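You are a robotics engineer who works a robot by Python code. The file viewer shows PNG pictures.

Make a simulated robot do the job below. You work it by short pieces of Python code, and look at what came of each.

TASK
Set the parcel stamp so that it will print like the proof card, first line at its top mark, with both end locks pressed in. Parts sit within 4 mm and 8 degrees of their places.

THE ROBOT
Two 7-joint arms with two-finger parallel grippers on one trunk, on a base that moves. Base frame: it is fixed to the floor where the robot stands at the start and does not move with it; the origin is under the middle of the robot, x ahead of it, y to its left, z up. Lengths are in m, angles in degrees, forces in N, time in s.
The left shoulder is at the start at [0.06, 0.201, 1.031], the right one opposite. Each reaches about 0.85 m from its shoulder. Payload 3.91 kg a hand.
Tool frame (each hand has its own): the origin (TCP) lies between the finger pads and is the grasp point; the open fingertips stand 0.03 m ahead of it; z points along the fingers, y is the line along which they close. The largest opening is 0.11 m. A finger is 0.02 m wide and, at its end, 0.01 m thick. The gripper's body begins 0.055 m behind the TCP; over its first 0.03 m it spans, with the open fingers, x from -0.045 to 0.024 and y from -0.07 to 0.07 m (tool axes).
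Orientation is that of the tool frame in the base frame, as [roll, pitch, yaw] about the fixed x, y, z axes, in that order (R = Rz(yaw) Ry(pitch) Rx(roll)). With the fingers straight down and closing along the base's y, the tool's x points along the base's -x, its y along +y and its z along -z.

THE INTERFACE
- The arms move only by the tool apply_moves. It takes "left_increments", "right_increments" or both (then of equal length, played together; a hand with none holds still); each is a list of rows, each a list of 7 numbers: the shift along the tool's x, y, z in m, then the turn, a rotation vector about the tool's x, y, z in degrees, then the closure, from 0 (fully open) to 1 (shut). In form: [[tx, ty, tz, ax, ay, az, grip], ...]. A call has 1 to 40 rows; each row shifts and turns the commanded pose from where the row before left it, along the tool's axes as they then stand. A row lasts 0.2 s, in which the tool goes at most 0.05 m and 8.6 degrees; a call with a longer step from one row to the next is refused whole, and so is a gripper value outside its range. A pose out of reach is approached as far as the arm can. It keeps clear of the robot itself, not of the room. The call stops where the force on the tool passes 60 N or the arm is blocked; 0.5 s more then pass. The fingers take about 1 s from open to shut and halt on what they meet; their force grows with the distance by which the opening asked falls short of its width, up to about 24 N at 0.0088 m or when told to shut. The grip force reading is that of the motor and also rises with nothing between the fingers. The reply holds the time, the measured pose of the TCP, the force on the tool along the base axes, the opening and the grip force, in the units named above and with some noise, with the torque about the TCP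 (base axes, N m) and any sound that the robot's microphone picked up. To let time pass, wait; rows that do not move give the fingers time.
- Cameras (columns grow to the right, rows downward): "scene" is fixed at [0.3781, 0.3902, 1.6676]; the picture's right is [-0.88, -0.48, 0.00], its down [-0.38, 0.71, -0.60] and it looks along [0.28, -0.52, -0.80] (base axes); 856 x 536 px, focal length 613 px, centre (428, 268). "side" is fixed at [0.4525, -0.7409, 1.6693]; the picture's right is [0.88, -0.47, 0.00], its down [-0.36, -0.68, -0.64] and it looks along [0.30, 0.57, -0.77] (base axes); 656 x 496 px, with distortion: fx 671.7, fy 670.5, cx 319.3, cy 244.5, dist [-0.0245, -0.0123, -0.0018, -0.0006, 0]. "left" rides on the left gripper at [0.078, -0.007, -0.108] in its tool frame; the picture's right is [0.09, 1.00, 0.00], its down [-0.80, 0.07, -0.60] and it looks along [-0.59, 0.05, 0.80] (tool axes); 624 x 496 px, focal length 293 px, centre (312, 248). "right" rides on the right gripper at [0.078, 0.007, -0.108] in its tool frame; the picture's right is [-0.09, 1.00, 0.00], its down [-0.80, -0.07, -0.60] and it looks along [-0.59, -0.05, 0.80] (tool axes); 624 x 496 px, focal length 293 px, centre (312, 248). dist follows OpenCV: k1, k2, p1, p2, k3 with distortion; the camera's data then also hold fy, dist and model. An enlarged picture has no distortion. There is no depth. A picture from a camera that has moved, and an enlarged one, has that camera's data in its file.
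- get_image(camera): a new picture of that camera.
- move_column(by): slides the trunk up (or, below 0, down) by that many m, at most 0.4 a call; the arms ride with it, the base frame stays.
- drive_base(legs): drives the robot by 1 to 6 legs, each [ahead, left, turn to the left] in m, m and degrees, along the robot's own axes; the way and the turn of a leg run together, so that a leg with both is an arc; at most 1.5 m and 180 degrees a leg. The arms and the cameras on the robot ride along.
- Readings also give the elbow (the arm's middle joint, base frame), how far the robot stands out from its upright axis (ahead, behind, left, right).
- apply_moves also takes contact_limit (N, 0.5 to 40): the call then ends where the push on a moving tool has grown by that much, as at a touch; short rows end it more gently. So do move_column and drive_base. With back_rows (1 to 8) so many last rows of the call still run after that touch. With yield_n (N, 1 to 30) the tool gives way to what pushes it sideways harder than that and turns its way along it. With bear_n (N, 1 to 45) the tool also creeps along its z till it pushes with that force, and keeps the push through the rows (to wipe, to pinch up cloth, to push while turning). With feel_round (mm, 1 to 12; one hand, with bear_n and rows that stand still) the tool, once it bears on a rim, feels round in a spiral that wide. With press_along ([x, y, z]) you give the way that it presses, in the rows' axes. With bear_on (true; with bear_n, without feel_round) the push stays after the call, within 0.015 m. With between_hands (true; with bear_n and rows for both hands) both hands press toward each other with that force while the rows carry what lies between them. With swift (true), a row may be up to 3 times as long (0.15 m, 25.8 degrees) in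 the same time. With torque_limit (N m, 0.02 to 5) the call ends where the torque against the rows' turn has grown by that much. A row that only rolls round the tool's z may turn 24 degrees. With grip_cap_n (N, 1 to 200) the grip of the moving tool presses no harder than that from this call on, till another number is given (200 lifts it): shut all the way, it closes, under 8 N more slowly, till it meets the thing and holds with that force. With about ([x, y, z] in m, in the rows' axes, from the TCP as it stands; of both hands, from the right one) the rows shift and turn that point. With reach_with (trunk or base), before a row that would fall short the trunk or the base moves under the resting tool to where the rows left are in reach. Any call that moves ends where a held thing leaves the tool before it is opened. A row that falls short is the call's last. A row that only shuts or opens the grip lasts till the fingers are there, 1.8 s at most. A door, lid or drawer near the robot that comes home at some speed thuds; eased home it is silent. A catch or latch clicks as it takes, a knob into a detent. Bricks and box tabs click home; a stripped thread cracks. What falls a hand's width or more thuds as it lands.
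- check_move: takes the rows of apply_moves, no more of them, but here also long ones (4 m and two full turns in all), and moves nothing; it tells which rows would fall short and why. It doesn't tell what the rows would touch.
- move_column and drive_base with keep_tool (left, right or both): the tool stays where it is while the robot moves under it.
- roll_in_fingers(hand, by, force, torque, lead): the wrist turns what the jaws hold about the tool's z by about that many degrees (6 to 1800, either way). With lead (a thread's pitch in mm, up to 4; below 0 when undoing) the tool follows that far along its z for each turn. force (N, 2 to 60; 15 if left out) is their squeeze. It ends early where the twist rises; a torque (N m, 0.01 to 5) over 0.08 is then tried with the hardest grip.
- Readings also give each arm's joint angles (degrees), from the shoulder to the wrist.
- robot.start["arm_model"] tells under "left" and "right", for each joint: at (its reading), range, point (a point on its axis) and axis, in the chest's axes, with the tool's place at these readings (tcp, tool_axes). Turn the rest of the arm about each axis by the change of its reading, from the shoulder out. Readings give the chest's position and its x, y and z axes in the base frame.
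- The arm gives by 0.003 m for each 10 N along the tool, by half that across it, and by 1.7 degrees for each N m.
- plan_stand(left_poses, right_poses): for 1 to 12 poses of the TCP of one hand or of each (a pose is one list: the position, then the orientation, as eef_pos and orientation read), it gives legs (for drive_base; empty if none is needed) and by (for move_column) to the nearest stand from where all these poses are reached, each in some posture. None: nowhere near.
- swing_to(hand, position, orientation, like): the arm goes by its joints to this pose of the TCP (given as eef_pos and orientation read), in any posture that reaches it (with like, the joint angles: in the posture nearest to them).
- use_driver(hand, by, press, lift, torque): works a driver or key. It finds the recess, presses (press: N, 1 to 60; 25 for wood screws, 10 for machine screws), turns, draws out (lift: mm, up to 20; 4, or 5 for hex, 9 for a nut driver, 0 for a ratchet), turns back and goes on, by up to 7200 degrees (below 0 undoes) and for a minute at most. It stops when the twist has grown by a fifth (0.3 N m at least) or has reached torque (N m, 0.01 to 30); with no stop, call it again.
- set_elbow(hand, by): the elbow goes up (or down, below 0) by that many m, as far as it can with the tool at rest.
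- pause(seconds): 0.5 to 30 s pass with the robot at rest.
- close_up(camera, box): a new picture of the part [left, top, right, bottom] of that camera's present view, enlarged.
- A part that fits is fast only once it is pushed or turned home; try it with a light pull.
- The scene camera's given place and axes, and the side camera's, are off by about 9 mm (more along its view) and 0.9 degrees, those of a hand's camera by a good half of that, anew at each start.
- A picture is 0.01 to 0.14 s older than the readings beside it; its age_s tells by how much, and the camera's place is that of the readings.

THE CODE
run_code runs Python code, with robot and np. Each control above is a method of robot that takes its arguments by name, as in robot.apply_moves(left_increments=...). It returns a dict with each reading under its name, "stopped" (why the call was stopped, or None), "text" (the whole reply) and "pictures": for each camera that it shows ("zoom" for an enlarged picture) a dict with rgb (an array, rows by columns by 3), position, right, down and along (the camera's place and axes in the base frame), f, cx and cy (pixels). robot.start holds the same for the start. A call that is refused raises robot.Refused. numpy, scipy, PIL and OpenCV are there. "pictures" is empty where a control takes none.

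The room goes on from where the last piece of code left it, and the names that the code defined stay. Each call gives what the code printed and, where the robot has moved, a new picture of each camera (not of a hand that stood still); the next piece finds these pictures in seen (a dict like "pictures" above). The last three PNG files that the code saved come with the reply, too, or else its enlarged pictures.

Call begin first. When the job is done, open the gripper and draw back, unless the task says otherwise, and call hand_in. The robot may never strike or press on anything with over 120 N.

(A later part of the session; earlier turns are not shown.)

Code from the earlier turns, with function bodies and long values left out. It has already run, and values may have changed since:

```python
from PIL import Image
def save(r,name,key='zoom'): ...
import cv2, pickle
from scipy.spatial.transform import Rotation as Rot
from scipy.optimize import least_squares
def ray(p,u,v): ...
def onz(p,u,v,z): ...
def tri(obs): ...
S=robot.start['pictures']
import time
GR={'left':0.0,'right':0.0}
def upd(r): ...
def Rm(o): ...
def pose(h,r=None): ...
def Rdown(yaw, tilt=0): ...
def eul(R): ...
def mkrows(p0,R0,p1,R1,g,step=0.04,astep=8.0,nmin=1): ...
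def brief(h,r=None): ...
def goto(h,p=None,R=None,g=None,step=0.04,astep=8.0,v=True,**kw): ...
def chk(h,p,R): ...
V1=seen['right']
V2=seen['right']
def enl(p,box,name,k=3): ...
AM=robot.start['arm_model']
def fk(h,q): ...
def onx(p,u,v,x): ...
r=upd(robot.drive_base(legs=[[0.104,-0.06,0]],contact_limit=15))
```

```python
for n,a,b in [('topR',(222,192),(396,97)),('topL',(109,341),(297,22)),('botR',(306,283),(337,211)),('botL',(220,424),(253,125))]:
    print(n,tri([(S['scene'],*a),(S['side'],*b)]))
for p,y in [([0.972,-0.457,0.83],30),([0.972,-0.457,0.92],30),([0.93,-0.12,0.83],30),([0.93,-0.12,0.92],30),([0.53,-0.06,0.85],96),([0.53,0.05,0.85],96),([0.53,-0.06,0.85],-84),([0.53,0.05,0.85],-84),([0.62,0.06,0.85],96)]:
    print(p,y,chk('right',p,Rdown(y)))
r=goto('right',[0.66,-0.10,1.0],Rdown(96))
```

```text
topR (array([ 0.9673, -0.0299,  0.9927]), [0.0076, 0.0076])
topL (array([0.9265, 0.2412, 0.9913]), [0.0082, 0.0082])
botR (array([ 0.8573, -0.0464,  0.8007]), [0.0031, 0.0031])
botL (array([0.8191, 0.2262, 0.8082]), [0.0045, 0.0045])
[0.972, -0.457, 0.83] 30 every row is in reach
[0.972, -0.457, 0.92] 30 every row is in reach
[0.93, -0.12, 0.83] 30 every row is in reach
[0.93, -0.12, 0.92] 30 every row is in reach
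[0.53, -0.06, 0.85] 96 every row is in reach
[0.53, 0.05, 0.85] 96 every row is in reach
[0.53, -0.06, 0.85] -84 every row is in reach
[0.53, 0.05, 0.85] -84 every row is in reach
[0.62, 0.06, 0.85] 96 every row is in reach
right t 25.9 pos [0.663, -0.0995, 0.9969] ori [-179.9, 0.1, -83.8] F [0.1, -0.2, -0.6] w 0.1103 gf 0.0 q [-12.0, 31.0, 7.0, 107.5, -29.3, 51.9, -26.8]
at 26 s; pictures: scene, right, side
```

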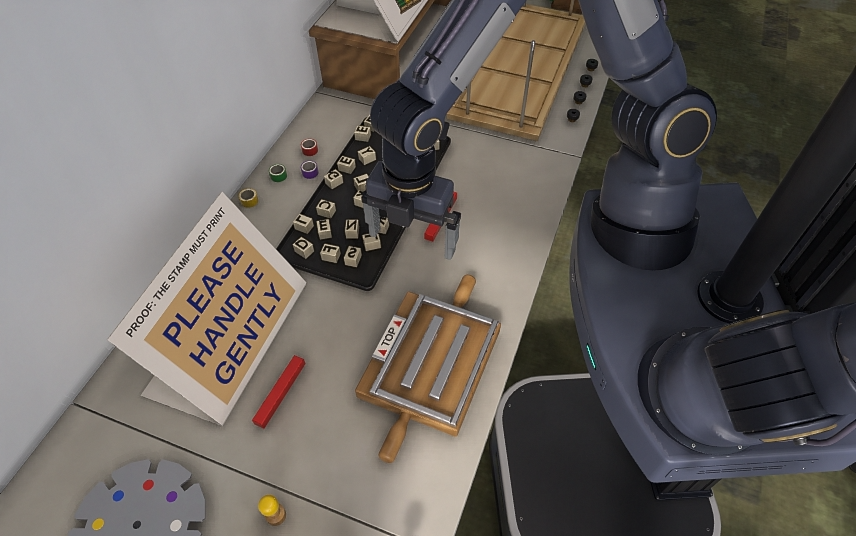

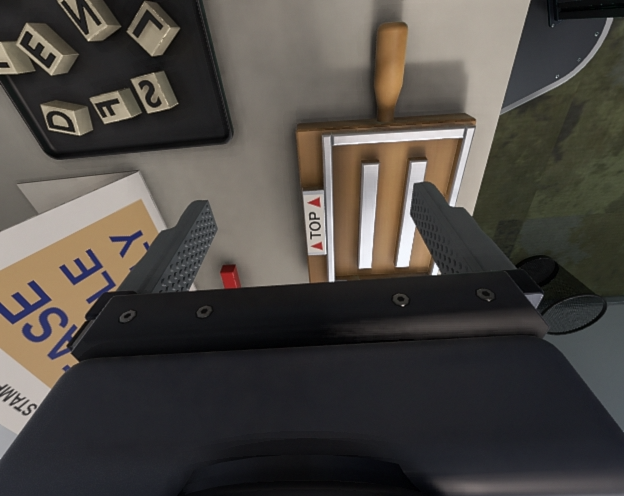

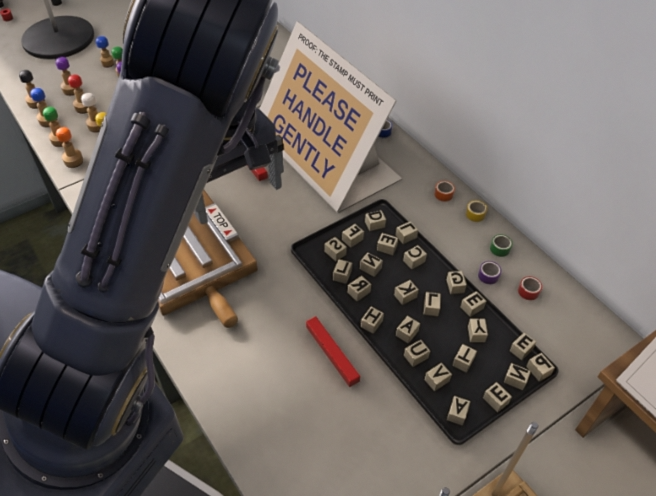

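```python
for i in range(4):
    r=robot.get_image(camera='right'); p=r['pictures']['right']
    print(list(r.keys())[:8],p['position'],p['along'],p['right'],p['age_s'])
for i in range(4):
    r=upd(robot.pause(seconds=0.5)); brief('right')
r=goto('right',[0.66,-0.10,1.0],Rdown(96))
r=upd(robot.pause(seconds=0.5)); brief('right')
r=goto('right',[0.66,-0.10,1.0],Rdown(96))
r=upd(robot.pause(seconds=0.5)); brief('right')
r=robot.close_up(camera='right',box=[260,170,364,274]); print(r['text']); print({a:b for a,b in r['pictures']['zoom'].items() if a!='rgb'},r['pictures']['zoom']['rgb'].shape)
```

```text
['stopped', 'text', 'taken', 'pictures'] [ 0.6641 -0.1768  1.107 ] [-0.0101  0.5942 -0.8042] [-0.9998 -0.0188 -0.0013] 0.035
['stopped', 'text', 'taken', 'pictures'] [ 0.6641 -0.1768  1.107 ] [-0.0101  0.5942 -0.8042] [-0.9998 -0.0188 -0.0013] 0.035
['stopped', 'text', 'taken', 'pictures'] [ 0.6641 -0.1768  1.107 ] [-0.0101  0.5942 -0.8042] [-0.9998 -0.0188 -0.0013] 0.035
['stopped', 'text', 'taken', 'pictures'] [ 0.6641 -0.1768  1.107 ] [-0.0101  0.5942 -0.8042] [-0.9998 -0.0188 -0.0013] 0.035
right t 26.4 pos [0.6629, -0.0998, 0.9974] ori [-179.9, 0.1, -83.8] F [0.4, -0.1, 0.1] w 0.1103 gf 0.0 q [-12.0, 31.0, 7.0, 107.5, -29.3, 52.0, -26.8] 
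right t 26.9 pos [0.6629, -0.0998, 0.9974] ori [-179.9, 0.1, -83.8] F [0.5, -0.3, -0.6] w 0.1103 gf 0.0 q [-12.0, 31.0, 7.0, 107.5, -29.3, 52.0, -26.8] 
right t 27.4 pos [0.6629, -0.0998, 0.9974] ori [-179.9, 0.1, -83.8] F [0.0, 0.7, -0.6] w 0.1103 gf 0.0 q [-12.0, 31.0, 7.0, 107.5, -29.3, 52.0, -26.8] 
right t 27.9 pos [0.6629, -0.0998, 0.9974] ori [-179.9, 0.1, -83.8] F [-0.5, -0.4, 0.4] w 0.1103 gf 0.0 q [-12.0, 31.0, 7.0, 107.5, -29.3, 52.0, -26.8] 
right t 28.5 pos [0.6591, -0.1007, 1.0] ori [-179.8, 0.1, -83.8] F [0.3, 0.2, 0.6] w 0.1103 gf 0.0 q [-12.3, 30.4, 7.1, 108.0, -29.2, 52.2, -26.5] 
right t 29.0 pos [0.6592, -0.1006, 0.9998] ori [-179.9, 0.1, -83.8] F [0.1, -0.9, -0.7] w 0.1103 gf 0.1 q [-12.2, 30.4, 7.1, 108.0, -29.2, 52.2, -26.5] 
right t 29.4 pos [0.6602, -0.1006, 1.0012] ori [179.6, -0.3, -84.4] F [0.8, 0.2, -0.4] w 0.1103 gf 0.0 q [-12.1, 30.7, 7.1, 107.4, -28.7, 53.0, -26.6] 
right t 29.9 pos [0.6603, -0.1005, 1.0012] ori [179.6, -0.3, -84.4] F [-0.6, 0.5, -0.7] w 0.1103 gf 0.1 q [-12.1, 30.7, 7.1, 107.3, -28.7, 52.9, -26.6] 
4.77 times; it has an f, cx and cy of its own
{'position': array([ 0.6632, -0.1761,  1.1106]), 'right': array([-0.9999, -0.0116,  0.007 ]), 'down': array([-0.0052,  0.8074,  0.59  ]), 'along': array([-0.0125,  0.5899, -0.8074]), 'f': 1396.6, 'cx': 312.0, 'cy': 372.0, 'age_s': 0.033} (496, 624, 3)
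at 30 s; pictures: scene, right, side, 054_zoom.png
```

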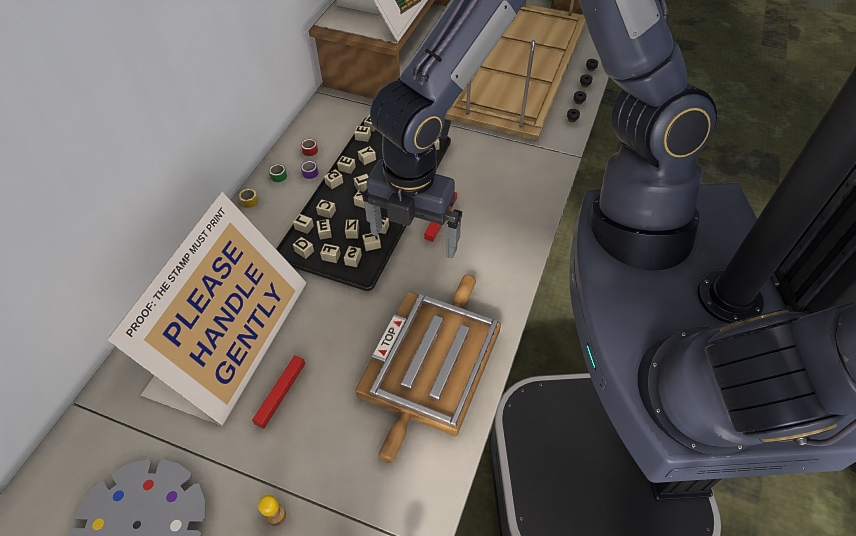

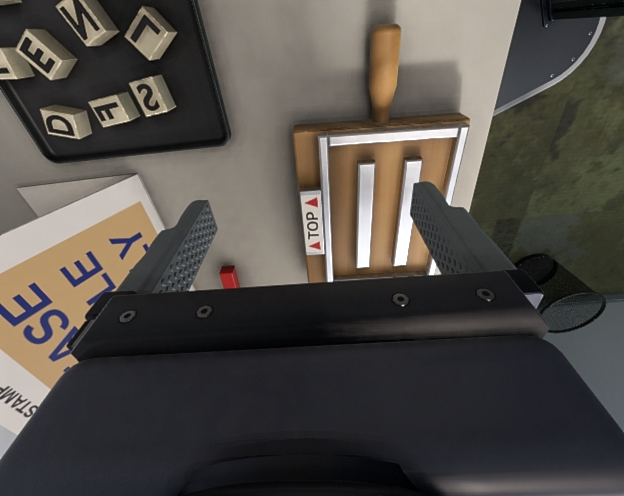

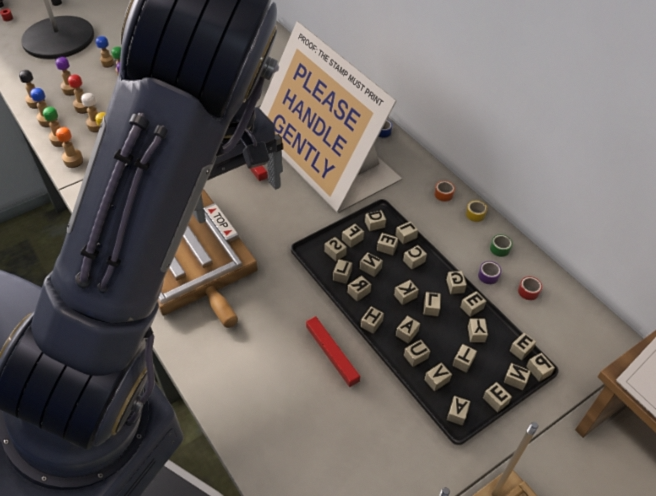

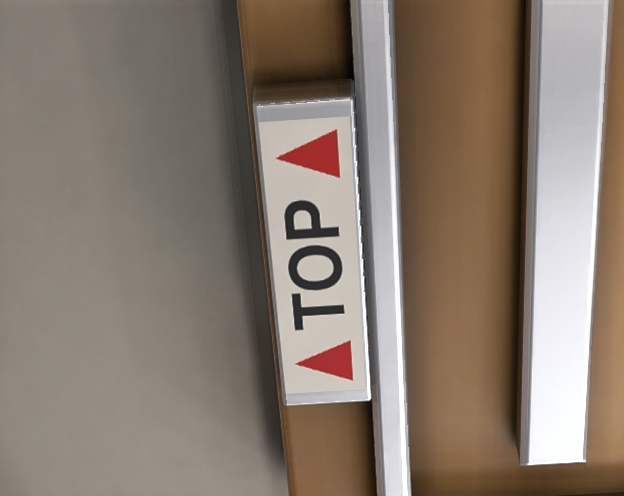

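```python
def camR(p): 
    M=np.array([p['right'],p['down'],p['along']]).T
    u,_,vt=np.linalg.svd(M); return u@vt
def proj(p,X):
    Y=(np.atleast_2d(X)-p['position'])@camR(p)
    return np.c_[p['f']*Y[:,0]/Y[:,2]+p['cx'],p.get('fy',p['f'])*Y[:,1]/Y[:,2]+p['cy']]
def snap(c): return robot.get_image(camera=c)['pictures'][c]
def zoomat(c,u,v,k=4):
    W,H={'right':(624,496),'left':(624,496),'scene':(856,536),'side':(656,496)}[c]
    w,h=W/k,H/k
    l=float(np.clip(u-w/2,0,W-w));t=float(np.clip(v-h/2,0,H-h))
    return robot.close_up(camera=c,box=[int(round(l)),int(round(t)),int(round(l+w)),int(round(t+h))])['pictures']['zoom']
def redblobs(p):
    im=p['rgb'].astype(float)
    s=(im[...,0]-im[...,1])/(im[...,0]+im[...,1]+1)
    m=((s>0.33)&(im[...,0]>70)&(np.abs(im[...,1]-im[...,2])<22)).astype(np.uint8)
    n,lab,st,c=cv2.connectedComponentsWithStats(m)
    return [(c[i]+0.5,st[i]) for i in range(1,n) if st[i,4]>30]
TR=np.array([[0.664,-0.025,0.833],[0.658,0.022,0.833]])
CAL=[]
def calview(pos,R):
    r=goto('right',pos,R,v=False); r=upd(robot.pause(seconds=0.5))
    p=snap('right'); uv=proj(p,TR); zs=[]
    for k in range(2):
        if 5<uv[k,0]<619 and 5<uv[k,1]<285:
            z=zoomat('right',*uv[k],k=4); zs.append(z)
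    CAL.append(dict(p=p,zs=zs,pose=pose('right'),q=r['right_joint angles']))
    brief('right'); print('   uv',uv.ravel())
p=seen['right']; print(onz(p,313,201,0.835),onz(p,315,245,0.835))
calview([0.66,-0.02,0.93],Rdown(96))
calview([0.60,0.02,0.90],Rdown(96))
calview([0.70,-0.03,0.92],Rdown(140))
calview([0.68,0.0,0.92],Rdown(186))
```

```text
[ 0.6586 -0.0355  0.835 ] [0.6555 0.0209 0.835 ]
right t 31.5 pos [0.6623, -0.0171, 0.931] ori [-179.8, -0.1, -83.8] F [0.3, 0.0, 0.1] w 0.1103 gf 0.1 q [-17.4, 48.5, 5.4, 96.4, -31.9, 47.4, -19.7] 
   uv [310.7516 154.4592 317.2696 212.5808]
right t 32.8 pos [0.5966, 0.0181, 0.9001] ori [-180.0, 0.3, -84.3] F [0.1, 0.8, -0.5] w 0.1103 gf 0.0 q [-26.0, 54.6, 4.5, 97.7, -32.3, 42.3, -9.1] 
   uv [192.5633 106.6242 218.7642 185.793 ]
right t 35.0 pos [0.701, -0.0311, 0.9219] ori [179.8, -0.1, -40.1] F [0.1, -0.1, 1.1] w 0.1103 gf 0.1 q [-5.7, 51.0, 15.1, 92.4, -40.8, 51.7, -63.4] 
   uv [342.876  208.0848 305.4301 247.8648]
right t 37.1 pos [0.6794, 0.0017, 0.9182] ori [179.9, -0.1, 6.0] F [-0.3, -0.6, 0.1] w 0.1103 gf 0.2 q [-4.3, 55.6, 24.0, 90.0, -48.5, 56.2, -100.8] 
   uv [349.0717 193.457  284.4115 199.9072]
at 37 s; pictures: scene, right, side, 070_zoom.png, 074_zoom.png, 075_zoom.png
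```

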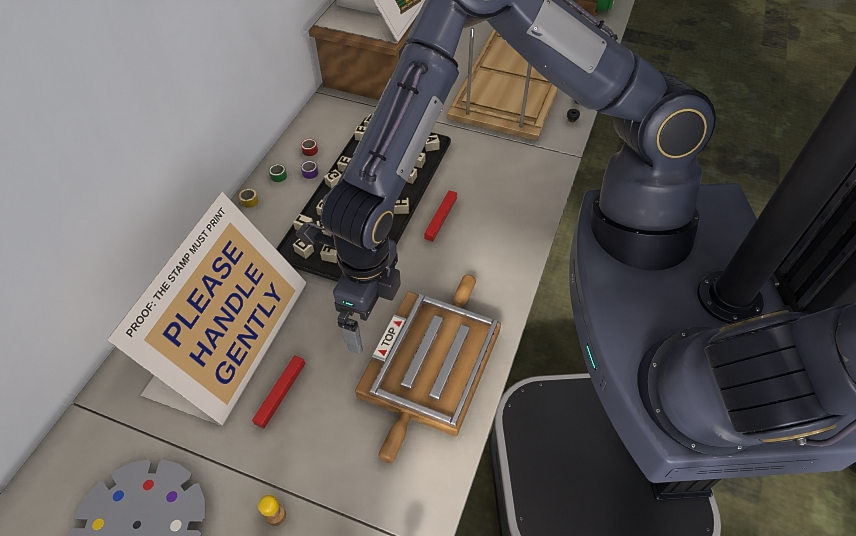

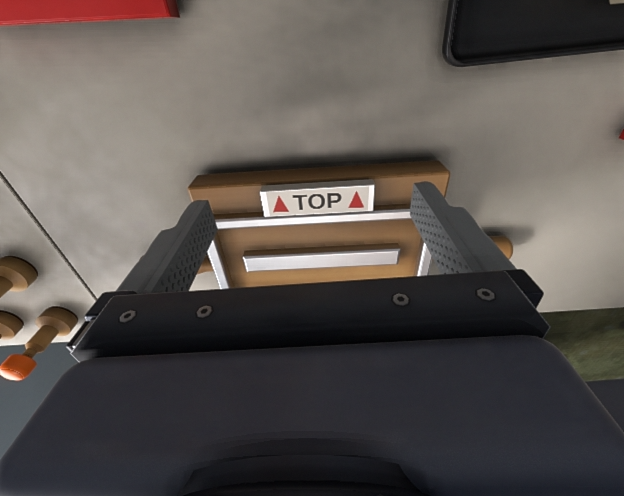

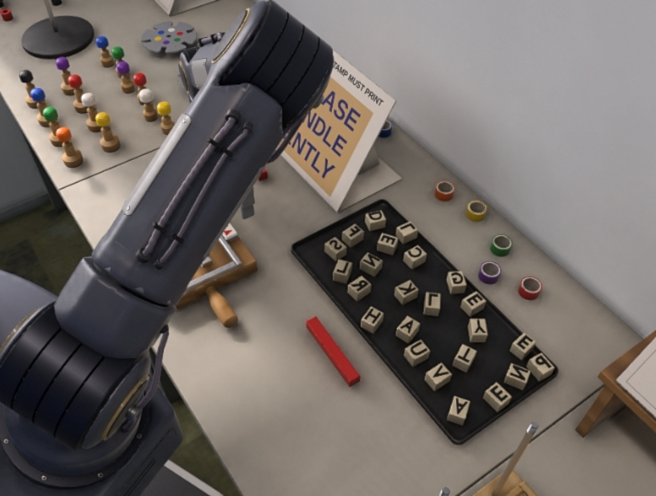

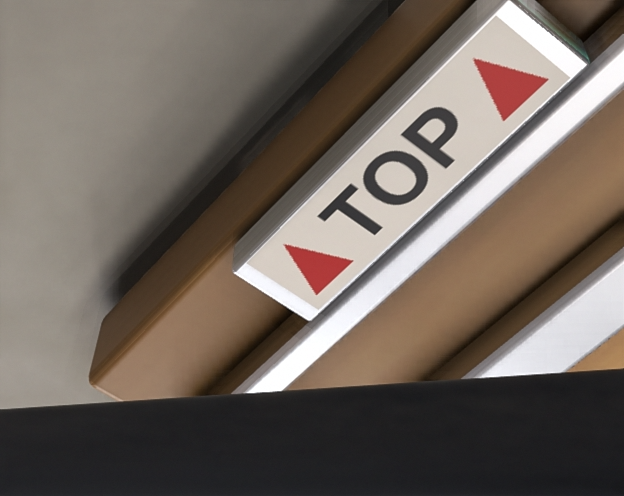

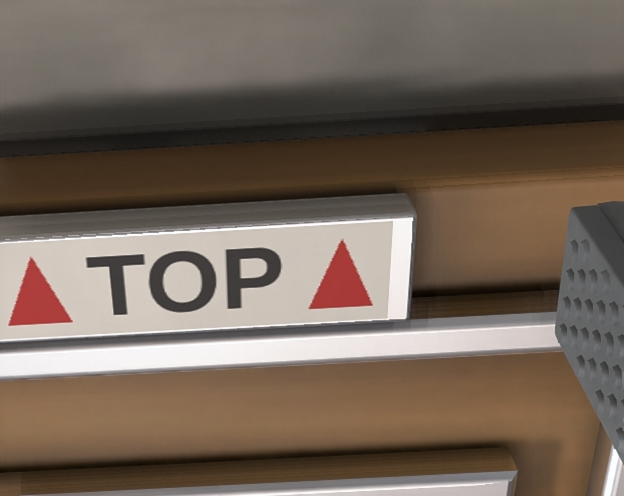

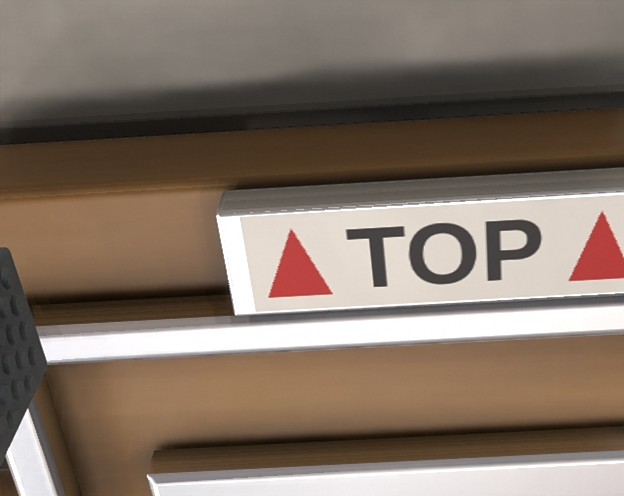

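```python
TR=np.array([[0.659,-0.035,0.835],[0.655,0.021,0.835]])
calview([0.60,-0.03,0.93],Rdown(186))
calview([0.62,0.0,1.02],Rdown(150))
calview([0.60,0.06,0.97],Rdown(96,-15))
calview([0.68,0.03,0.95],Rdown(50,-10))
calview([0.68,0.0,0.90],Rdown(6))
calview([0.64,-0.02,0.90],Rdown(6))
calview([0.66,0.0,1.0],Rdown(6,-20))
calview([0.66,-0.04,0.93],Rdown(-40))
calview([0.62,-0.03,0.92],Rdown(-70))
calview([0.68,-0.08,1.0],Rdown(-60))
calview([0.655,0.0,0.89],Rdown(30))
```

```text
right t 38.6 pos [0.6005, -0.0308, 0.9293] ori [179.9, 0.0, 6.0] F [-0.3, -0.1, 0.1] w 0.1103 gf 0.0 q [-8.7, 48.3, 24.1, 106.6, -49.3, 50.2, -88.7] 
   uv [321.9022  72.3632 229.4431  78.2792]
right t 40.5 pos [0.6228, -0.0004, 1.021] ori [180.0, 0.1, -29.7] F [0.4, -0.3, -0.4] w 0.1103 gf 0.0 q [-14.6, 41.5, 22.2, 94.8, -35.3, 62.9, -65.2] 
   uv [321.9814  68.588  274.507  112.5375]
right t 43.2 pos [0.5954, 0.0595, 0.9707] ori [180.0, -14.8, -84.3] F [0.1, -0.6, 0.7] w 0.1103 gf 0.0 q [-32.9, 59.7, 6.5, 75.5, -28.4, 74.4, -11.3] 
   uv [236.8824  62.1836 246.8881 140.2617]
right t 45.3 pos [0.6809, 0.0301, 0.9485] ori [-179.9, -10.1, -129.8] F [-0.4, 0.4, 0.2] w 0.1103 gf 0.1 q [-23.2, 58.2, -0.6, 73.4, -18.3, 67.9, 15.0] 
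   uv [271.4317  93.7522 329.2615 148.0725]
right t 47.4 pos [0.6818, 0.0009, 0.8995] ori [179.7, 0.1, -174.0] F [0.0, -0.8, -0.1] w 0.1103 gf 0.1 q [-28.4, 55.5, -13.4, 90.2, -11.3, 42.4, 53.7] 
   uv [249.4098 145.3225 344.5943 140.0669]
right t 48.7 pos [0.6406, -0.0225, 0.9011] ori [179.8, 0.0, -174.0] F [-0.1, 0.6, -0.4] w 0.1103 gf 0.1 q [-32.4, 51.9, -14.5, 100.2, -11.6, 37.2, 57.1] 
   uv [293.5332 207.5567 377.2676 203.4868]
right t 50.2 pos [0.659, 0.0027, 1.0008] ori [-179.6, -19.8, -174.2] F [-0.5, -0.2, -0.7] w 0.1103 gf 0.0 q [-22.6, 50.0, -5.4, 77.8, -0.9, 73.2, 46.8] 
   uv [278.6796 195.5579 335.1669 192.9384]
right t 52.4 pos [0.6583, -0.0409, 0.9298] ori [-179.9, -0.1, 139.9] F [0.1, 0.7, -0.4] w 0.1103 gf 0.1 q [-37.6, 48.7, -24.9, 100.6, -0.2, 40.4, 90.6] 
   uv [315.8151 162.6911 374.6858  96.2563]
right t 54.2 pos [0.6215, -0.0293, 0.9197] ori [-179.8, 0.0, 110.0] F [-1.1, -0.3, -0.1] w 0.1103 gf 0.0 q [-47.4, 52.4, -31.4, 103.9, 10.6, 37.8, 116.9] 
   uv [362.184  192.8012 389.1536 109.7109]
right t 55.7 pos [0.6798, -0.0809, 1.0015] ori [179.9, -0.1, 120.1] F [-0.9, -0.2, -0.6] w 0.1103 gf 0.0 q [-42.1, 38.3, -34.0, 101.9, 1.2, 49.6, 103.3] 
   uv [310.6792  72.1375 338.9215 -14.301 ]
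right t 58.9 pos [0.6548, 0.0017, 0.8867] ori [-179.8, 0.1, -150.1] F [0.1, -0.2, 0.5] w 0.1103 gf 0.1 q [-27.5, 55.9, -8.5, 93.7, -18.3, 39.9, 38.2] 
   uv [251.8845 174.6915 340.9572 205.6039]
at 59 s; pictures: scene, right, side, 125_zoom.png, 129_zoom.png, 130_zoom.png
```

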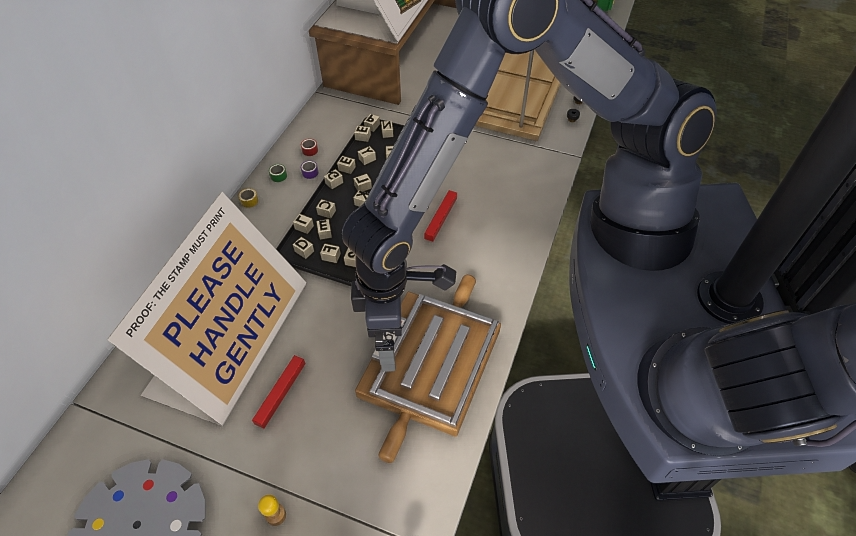

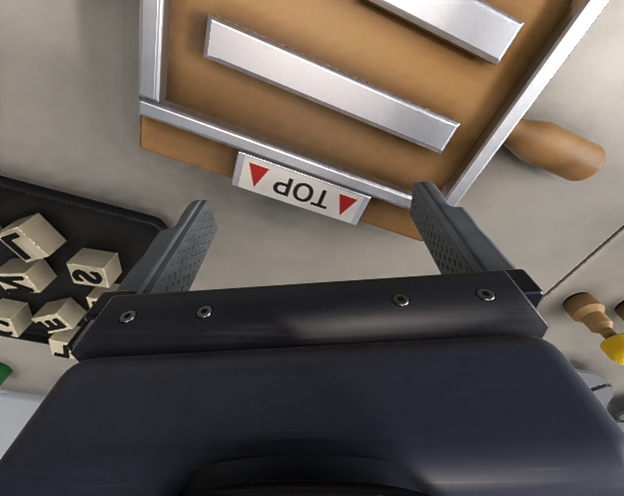

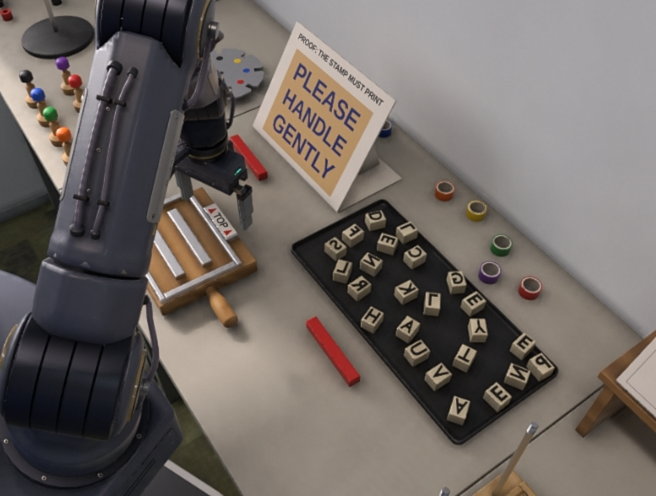

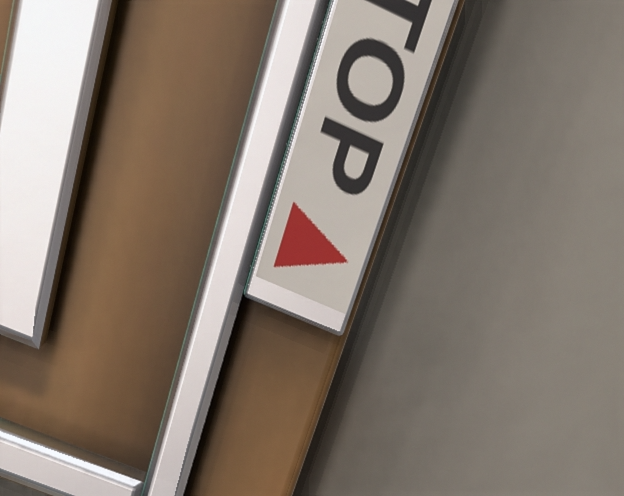

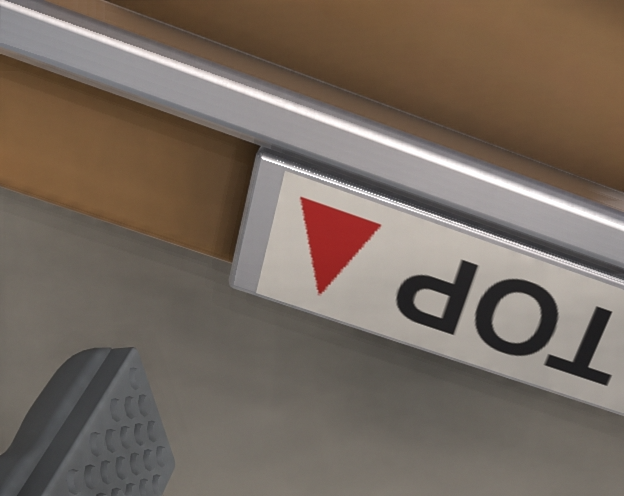

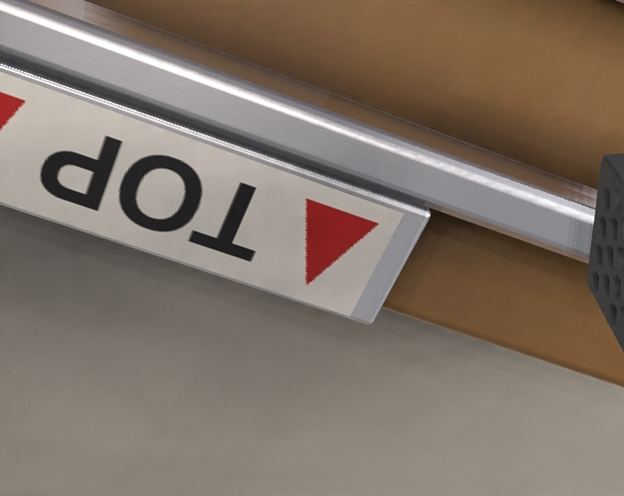

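```python
def tricent(z,uv):
    im=z['rgb'].astype(float)
    s=(im[...,0]-im[...,1])/(im[...,0]+im[...,1]+1)
    m=((s>0.25)&(im[...,0]>70)&(np.abs(im[...,1]-im[...,2])<16)).astype(np.uint8)
    m=cv2.morphologyEx(m,cv2.MORPH_OPEN,np.ones((2,2),np.uint8)) if False else m
    n,lab,st,c=cv2.connectedComponentsWithStats(m)
    best=None
    for i in range(1,n):
        if st[i,4]<300 or st[i,0]==0 or st[i,1]==0 or st[i,0]+st[i,2]>=624 or st[i,1]+st[i,3]>=496: continue
        d=np.linalg.norm(c[i]-uv)
        if d<70 and (best is None or d<best[0]): best=(d,c[i]+0.5,st[i,4])
    return best
OBS=[]
for vi,cv in enumerate(CAL):
    for k in range(2):
        bb=None
        for z in cv['zs']:
            uv=proj(z,TR[k])[0]; b=tricent(z,uv)
            if b is not None:
                dc=np.linalg.norm(b[1]-[312,248])
                if bb is None or dc<bb[0]: bb=(dc,z,b[1])
        if bb: OBS.append((vi,k,bb[1],bb[2]))
print(len(OBS))
def corr(p,x):
    R=camR(p); q=dict(p); q['position']=np.array(p['position'])+R@x[:3]
    R2=R@Rot.from_rotvec(x[3:6]).as_matrix(); q['right'],q['down'],q['along']=R2.T
    if len(x)>6: q['f']=p['f']*(1+x[6])
    return q
def res(x,nf=6):
    out=[]
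    for vi,k,z,uv in OBS:
        out+=list((proj(corr(z,x[6:6+nf]),x[3*k:3*k+3])[0]-uv))
    return np.array(out)
for nf in (6,7):
    s=least_squares(res,np.r_[TR.ravel(),np.zeros(nf)],args=(nf,),x_scale=0.001)
    J=s.jac; sd=np.sqrt(np.diag(np.linalg.inv(J.T@J)))*np.std(s.fun)
    print(s.x,'\nsd',sd,'\nrms px',np.std(s.fun))
    if nf==6: CX=s.x[6:].copy(); TRc=s.x[:6].reshape(2,3).copy(); ff=s.fun
for o,e in zip(OBS,ff.reshape(-1,2)): print(o[0],o[1],e.round(1),end=' | ')
```

```text
29
[ 0.6577 -0.0323  0.8395  0.6526  0.0248  0.8394  0.0003  0.0052 -0.0082  0.0038  0.0048 -0.0067] 
sd [0.0002 0.0002 0.0016 0.0002 0.0002 0.0016 0.0008 0.0015 0.0013 0.0037 0.0036 0.0027] 
rms px 3.1689482600356587
[ 0.6576 -0.0323  0.8394  0.6526  0.0248  0.8394  0.0002  0.0044 -0.0064  0.0006  0.0054 -0.0064 -0.0103] 
sd [0.0002 0.0002 0.0016 0.0002 0.0002 0.0016 0.0008 0.0019 0.0031 0.0061 0.0037 0.0027 0.0155] 
rms px 3.157493526702231
0 0 [ 2.2 -0.5] | 0 1 [2.1 0.1] | 1 0 [ 2.2 -0.1] | 1 1 [1.6 0.3] | 2 0 [-2.4 -0. ] | 2 1 [-2.1  0.6] | 3 0 [-1.4 -1. ] | 3 1 [-2.3 -1.2] | 4 0 [-0.6  0.9] | 4 1 [0.7 1.1] | 5 0 [ 3. -0.] | 5 1 [2.7 0.3] | 6 0 [0.4 0.1] | 6 1 [0.3 1.6] | 7 0 [-3.6  1.5] | 7 1 [-3.6  1. ] | 8 0 [-6.2 -3.3] | 8 1 [-6.8 -3.2] | 9 0 [ 7.2 -1.1] | 9 1 [ 8.9 -1.3] | 10 0 [-5.  -1.1] | 10 1 [-3.6 -1.8] | 11 0 [1.1 7.7] | 11 1 [-0.3  8.8] | 12 0 [ 1.4 -2.8] | 12 1 [ 1.6 -4.8] | 13 0 [ 3.1 -4.9] | 14 0 [-1.2  1.2] | 14 1 [0.4 1.3] |
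at 59 s; pictures: none, as the robot has not moved
```

```python
def hires(c='right',k=2,box=(0,0,624,300)):
    w,h=624//k,496//k
    xs=list(range(box[0],box[2],w)); ys=list(range(box[1],box[3],h))
    xs=[min(x,624-w) for x in xs]
    W=(max(xs)+w-box[0])*k;H=(max(ys)+h-box[1])*k
    out=np.zeros((H,W,3),np.uint8);q=None
    for y in ys:
        for x in xs:
            z=robot.close_up(camera=c,box=[x,y,x+w,y+h])['pictures']['zoom']
            out[(y-box[1])*k:(y-box[1])*k+496,(x-box[0])*k:(x-box[0])*k+624]=z['rgb']
            if q is None: q=dict(z)
    q['rgb']=out
    return q
def ortho(p,c,z,half=(0.1,0.1),res=0.00025,yaw=0):
    # picture's up = heading yaw, right = to the right of it
    a=np.radians(yaw);up=np.array([np.cos(a),np.sin(a),0]);rt=np.array([np.sin(a),-np.cos(a),0])
    nx,ny=int(round(2*half[0]/res)),int(round(2*half[1]/res))
    U,V=np.meshgrid((np.arange(nx)+0.5)*res-half[0],half[1]-(np.arange(ny)+0.5)*res)
    X=np.array([c[0],c[1],z])+U[...,None]*rt+V[...,None]*up
    uv=proj(p,X.reshape(-1,3)).reshape(ny,nx,2).astype(np.float32)-0.5
    return cv2.remap(p['rgb'],uv[...,0],uv[...,1],cv2.INTER_LINEAR)
def sv(im,n): Image.fromarray(im).save(n)
def look(pos,R,k=2,box=(0,0,624,248)):
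    goto('right',pos,R,v=False); upd(robot.pause(seconds=0.5)); brief('right')
    q=corr(hires('right',k,box),CX); q['tcp']=pose('right'); return q
t=time.time()
A1=look([0.585,0.03,0.90],Rdown(95,-15),k=2)
print(time.time()-t,A1['rgb'].shape)
sv(A1['rgb'],'a.png')
A2=look([0.62,-0.01,0.91],Rdown(5,-15),k=2)
sv(A2['rgb'],'b.png')
```

```text
right t 61.7 pos [0.5849, 0.0295, 0.9023] ori [179.9, -14.9, -85.0] F [0.4, 1.6, 0.3] w 0.1103 gf 0.1 q [-30.5, 62.6, 5.7, 85.1, -31.7, 62.8, -6.3] 
2.607379674911499 (496, 1248, 3)
right t 64.9 pos [0.6216, -0.0112, 0.9099] ori [-179.9, -14.8, -175.0] F [0.2, 0.1, 0.4] w 0.1103 gf 0.1 q [-24.2, 53.9, -6.4, 92.3, -3.5, 51.2, 50.4]
at 65 s; pictures: scene, right, side, a.png, b.png
```

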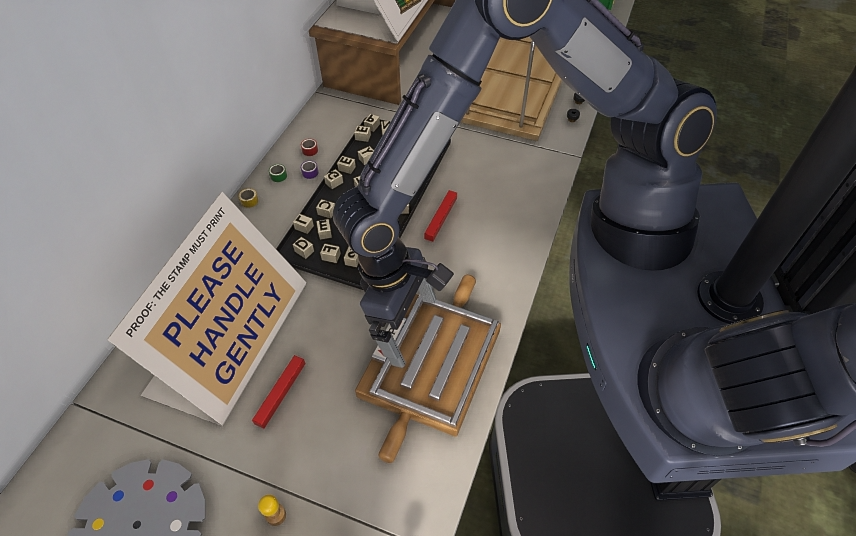

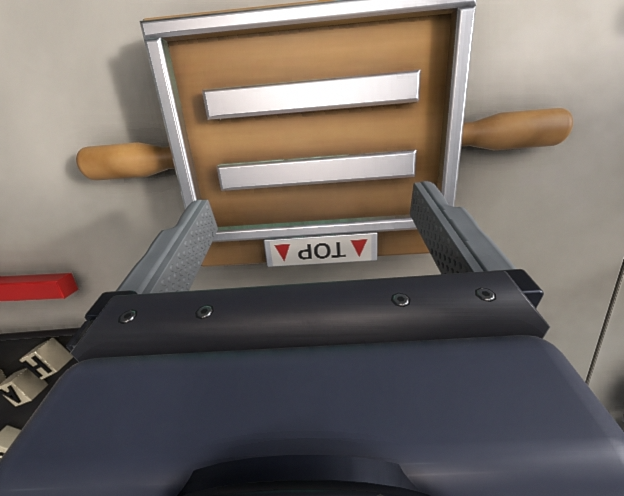

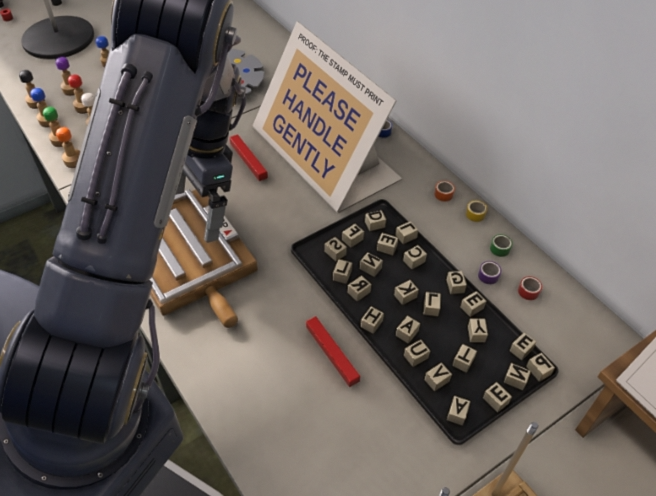

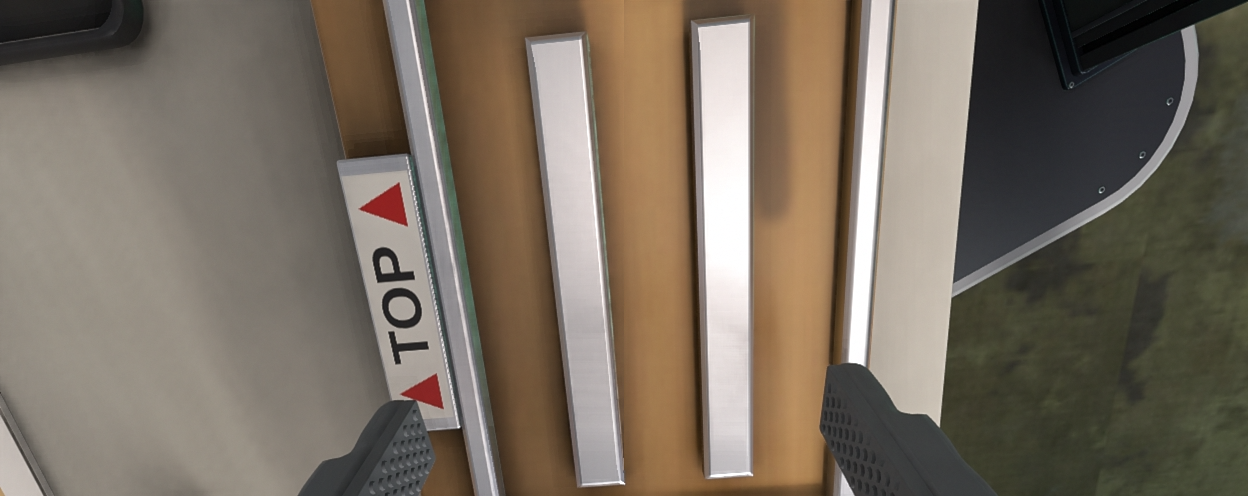

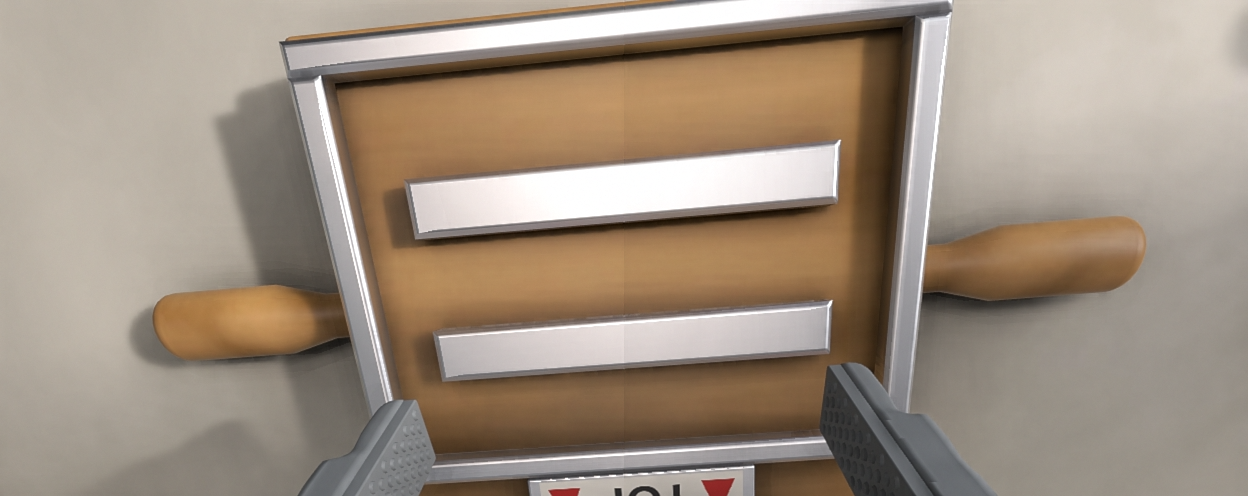

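```python
for a,b in [((526,38),(443,382)),((586,32),(434,333)),((578,488),(829,353)),((625,485),(832,300)),((690,20),(416,240)),((753,15),(405,180)),((705,479),(837,204)),((752,477),(841,140))]:
    print(tri([(A1,*a),(A2,*b)]))
print('floor corner',onz(A2,336,85,0.825),onz(A2,902,28,0.825))
def grid(im,res,half,step=0.01,col=(0,255,0)):
    im=im.copy();ny,nx=im.shape[:2]
    for t in np.arange(-0.3,0.3001,step):
        u=int(round((t+half[0])/res));v=int(round((half[1]-t)/res))
        if 0<=u<nx: cv2.line(im,(u,0),(u,8),col,1);cv2.putText(im,str(int(round(t*1000))),(u-8,20),0,0.3,col,1)
        if 0<=v<ny: cv2.line(im,(0,v),(8,v),col,1);cv2.putText(im,str(int(round(t*1000))),(10,v+3),0,0.3,col,1)
    return im
sv(grid(ortho(A2,(0.578,-0.01),0.834,(0.1,0.085),0.0002,5),0.0002,(0.1,0.085)),'a.png')
sv(grid(ortho(A1,(0.578,-0.01),0.834,(0.1,0.085),0.0002,5),0.0002,(0.1,0.085)),'b.png')
```

```text
(array([ 0.6128, -0.072 ,  0.8446]), [0.0003, 0.0003])
(array([ 0.5964, -0.0728,  0.8463]), [0.0004, 0.0004])
(array([0.6009, 0.0572, 0.8472]), [0.0002, 0.0002])
(array([0.5845, 0.0563, 0.8458]), [0.0002, 0.0002])
(array([ 0.5681, -0.0778,  0.8394]), [0.0002, 0.0002])
(array([ 0.5514, -0.0781,  0.8424]), [0.0001, 0.0001])
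(array([0.5567, 0.0545, 0.8439]), [0.0003, 0.0003])
(array([0.5396, 0.054 , 0.8416]), [0.0, 0.0])
floor corner [ 0.5227 -0.103   0.825 ] [0.5071 0.073  0.825 ]
at 65 s; pictures: a.png, b.png
```

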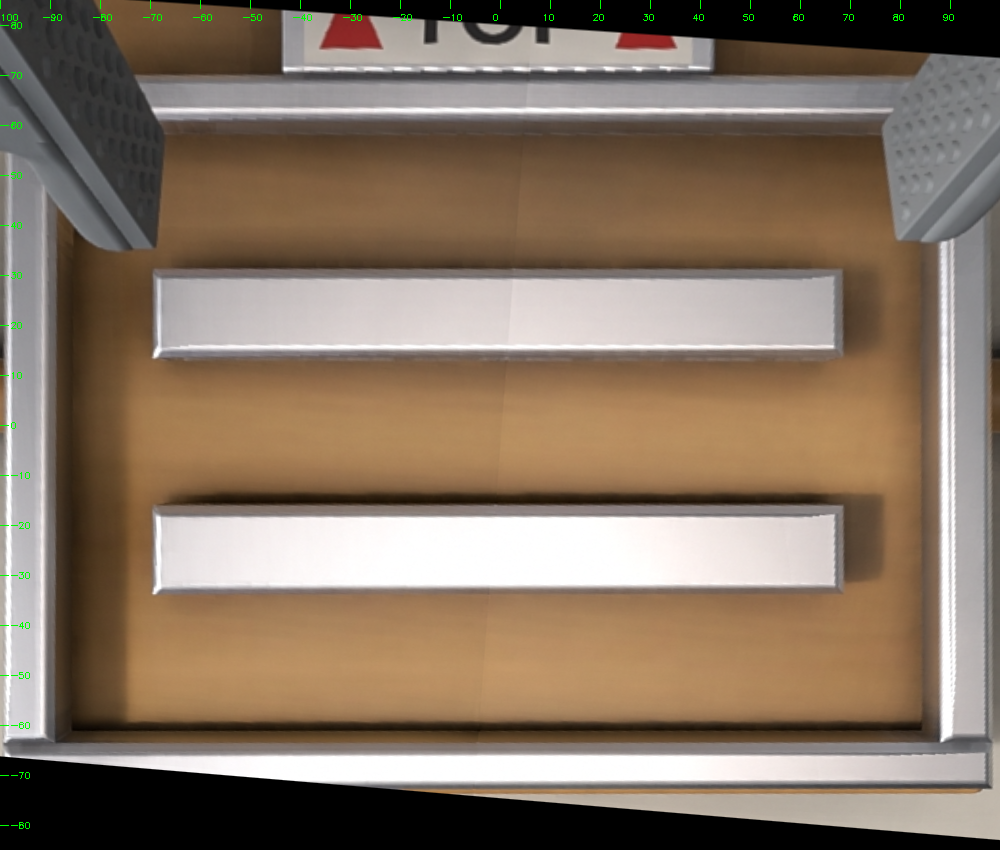

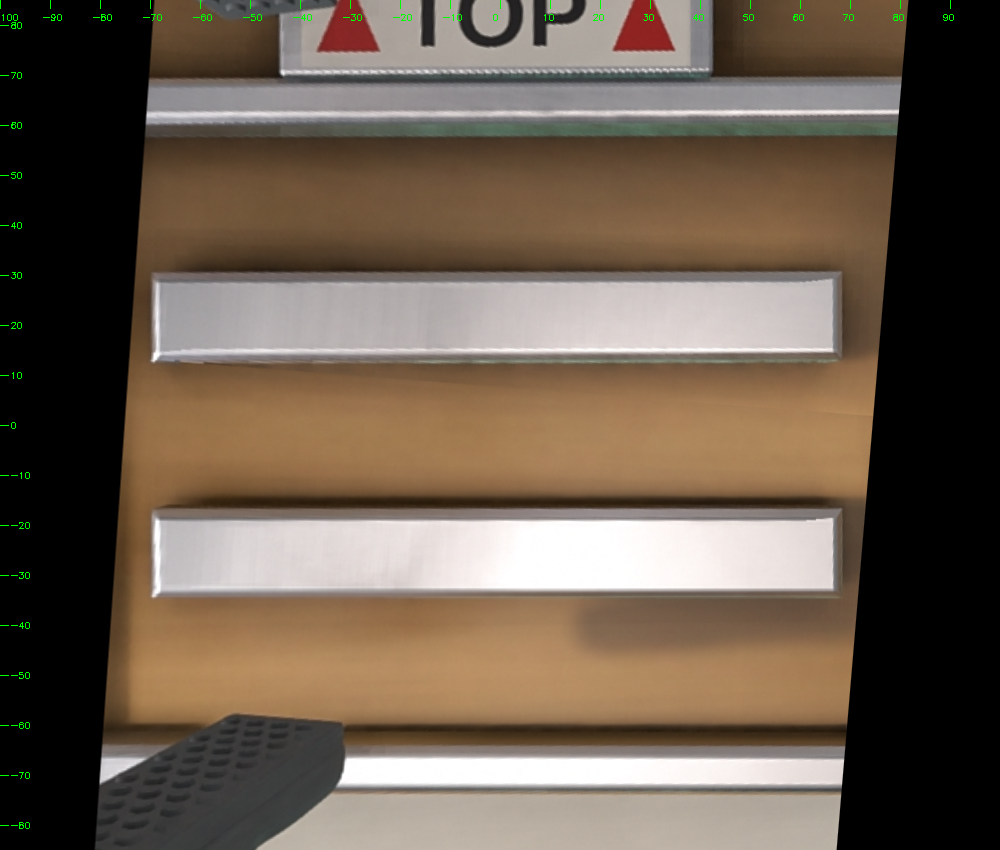

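```python
goto('right',[0.66,-0.20,0.90],Rdown(95))
FV=[]
def setg(w,h='right',**kw):
    GR[h]=float(np.clip(1-w/0.11,0,1))
    r=upd(robot.apply_moves(**{h+'_increments':[[0,0,0,0,0,0,GR[h]]]},**kw)); return r
for w in (0.11,0.07,0.04,0.028,0.0):
    r=setg(w); r=upd(robot.pause(seconds=0.5))
    q=hires('right',4,(156,155,468,279)); FV.append((r['right_gripper_width'],q,pose('right'))); print(w,r['right_gripper_width'],r['right_grip_force'])
sv(np.vstack([FV[1][1]['rgb'],FV[2][1]['rgb']]),'a.png'); sv(np.vstack([FV[3][1]['rgb'],FV[4][1]['rgb']]),'b.png')
goto('right',[0.66,-0.20,0.85],Rdown(95))
r=goto('right',[0.66,-0.20,0.82],Rdown(95),step=0.001,contact_limit=3); print(r['text'])
r=upd(robot.pause(seconds=0.7)); brief('right')
```

```text
right t 67.9 pos [0.6585, -0.1999, 0.8983] ori [179.8, 0.4, -84.9] F [0.4, 1.1, 0.2] w 0.1103 gf 0.0 q [0.3, 33.8, 0.1, 123.4, -42.6, 29.7, -25.9] 
0.11 0.1103 0.1
0.07 0.0703 0.0
0.04 0.04 0.1
0.028 0.0281 0.1
0.0 0.0 19.2
right t 74.9 pos [0.6596, -0.1997, 0.8507] ori [179.9, 0.3, -85.1] F [0.2, -0.4, -1.0] w 0.0 gf 19.0 q [-2.0, 42.8, -6.2, 122.2, -48.7, 20.9, -20.1] 
right t 79.8 pos [0.6607, -0.1992, 0.8297] ori [180.0, -0.2, -85.1] F [0.1, 0.9, 0.9] w 0.0 gf 18.4 q [-3.8, 46.9, -9.4, 121.3, -50.8, 17.3, -17.3] STOP:stopped in row 22 (right hand): the force on the tool changed by as much as was asked; the commanded pose now lies on the row's line, as far along as the tool got
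time_s: 79.8
left_eef_pos: [0.1026, 0.3025, 1.1282]
left_orientation: [-179.9, 0.0, -129.0]
left_force: [-0.5, -0.8, 0.1]
left_torque: [-0.02, 0.03, 0.0]
left_gripper_width: 0.1102
left_grip_force: 0.1
left_joint angles: [10.3, -19.5, -42.1, 104.8, -25.8, 74.6, -28.8]
left_elbow: [0.0465, 0.0078, 1.4167]
right_eef_pos: [0.6607, -0.1992, 0.8297]
right_orientation: [180.0, -0.2, -85.1]
right_force: [0.1, 0.9, 0.9]
right_torque: [0.05, 0.0, 0.02]
right_gripper_width: 0.0
right_grip_force: 18.4
right_joint angles: [-3.8, 46.9, -9.4, 121.3, -50.8, 17.3, -17.3]
right_elbow: [0.639, -0.289, 1.3326]
right joints allow a turn about the tool's z of: [300.0, -170.0]
trunk travel left (down, up): [-0.555, 0.035]
robot x, y, heading: [0.2413, -0.218, 30.7]
stands out: [0.432, 0.287, 0.588, 0.323]
chest position: [0.2395, -0.2187, 1.1114]
chest axes: [[0.8588, 0.5123, -0.001], [-0.5123, 0.8588, -0.0006], [0.0005, 0.001, 1.0]]
stopped in row 22 (right hand): the force on the tool changed by as much as was asked; the commanded pose now lies on the row's line, as far along as the tool got
right t 80.5 pos [0.6607, -0.1992, 0.8297] ori [180.0, -0.2, -85.1] F [0.9, 0.9, 1.8] w 0.0 gf 18.9 q [-3.8, 46.9, -9.4, 121.3, -50.8, 17.3, -17.3]
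at 81 s; pictures: scene, right, side, a.png, b.png
```

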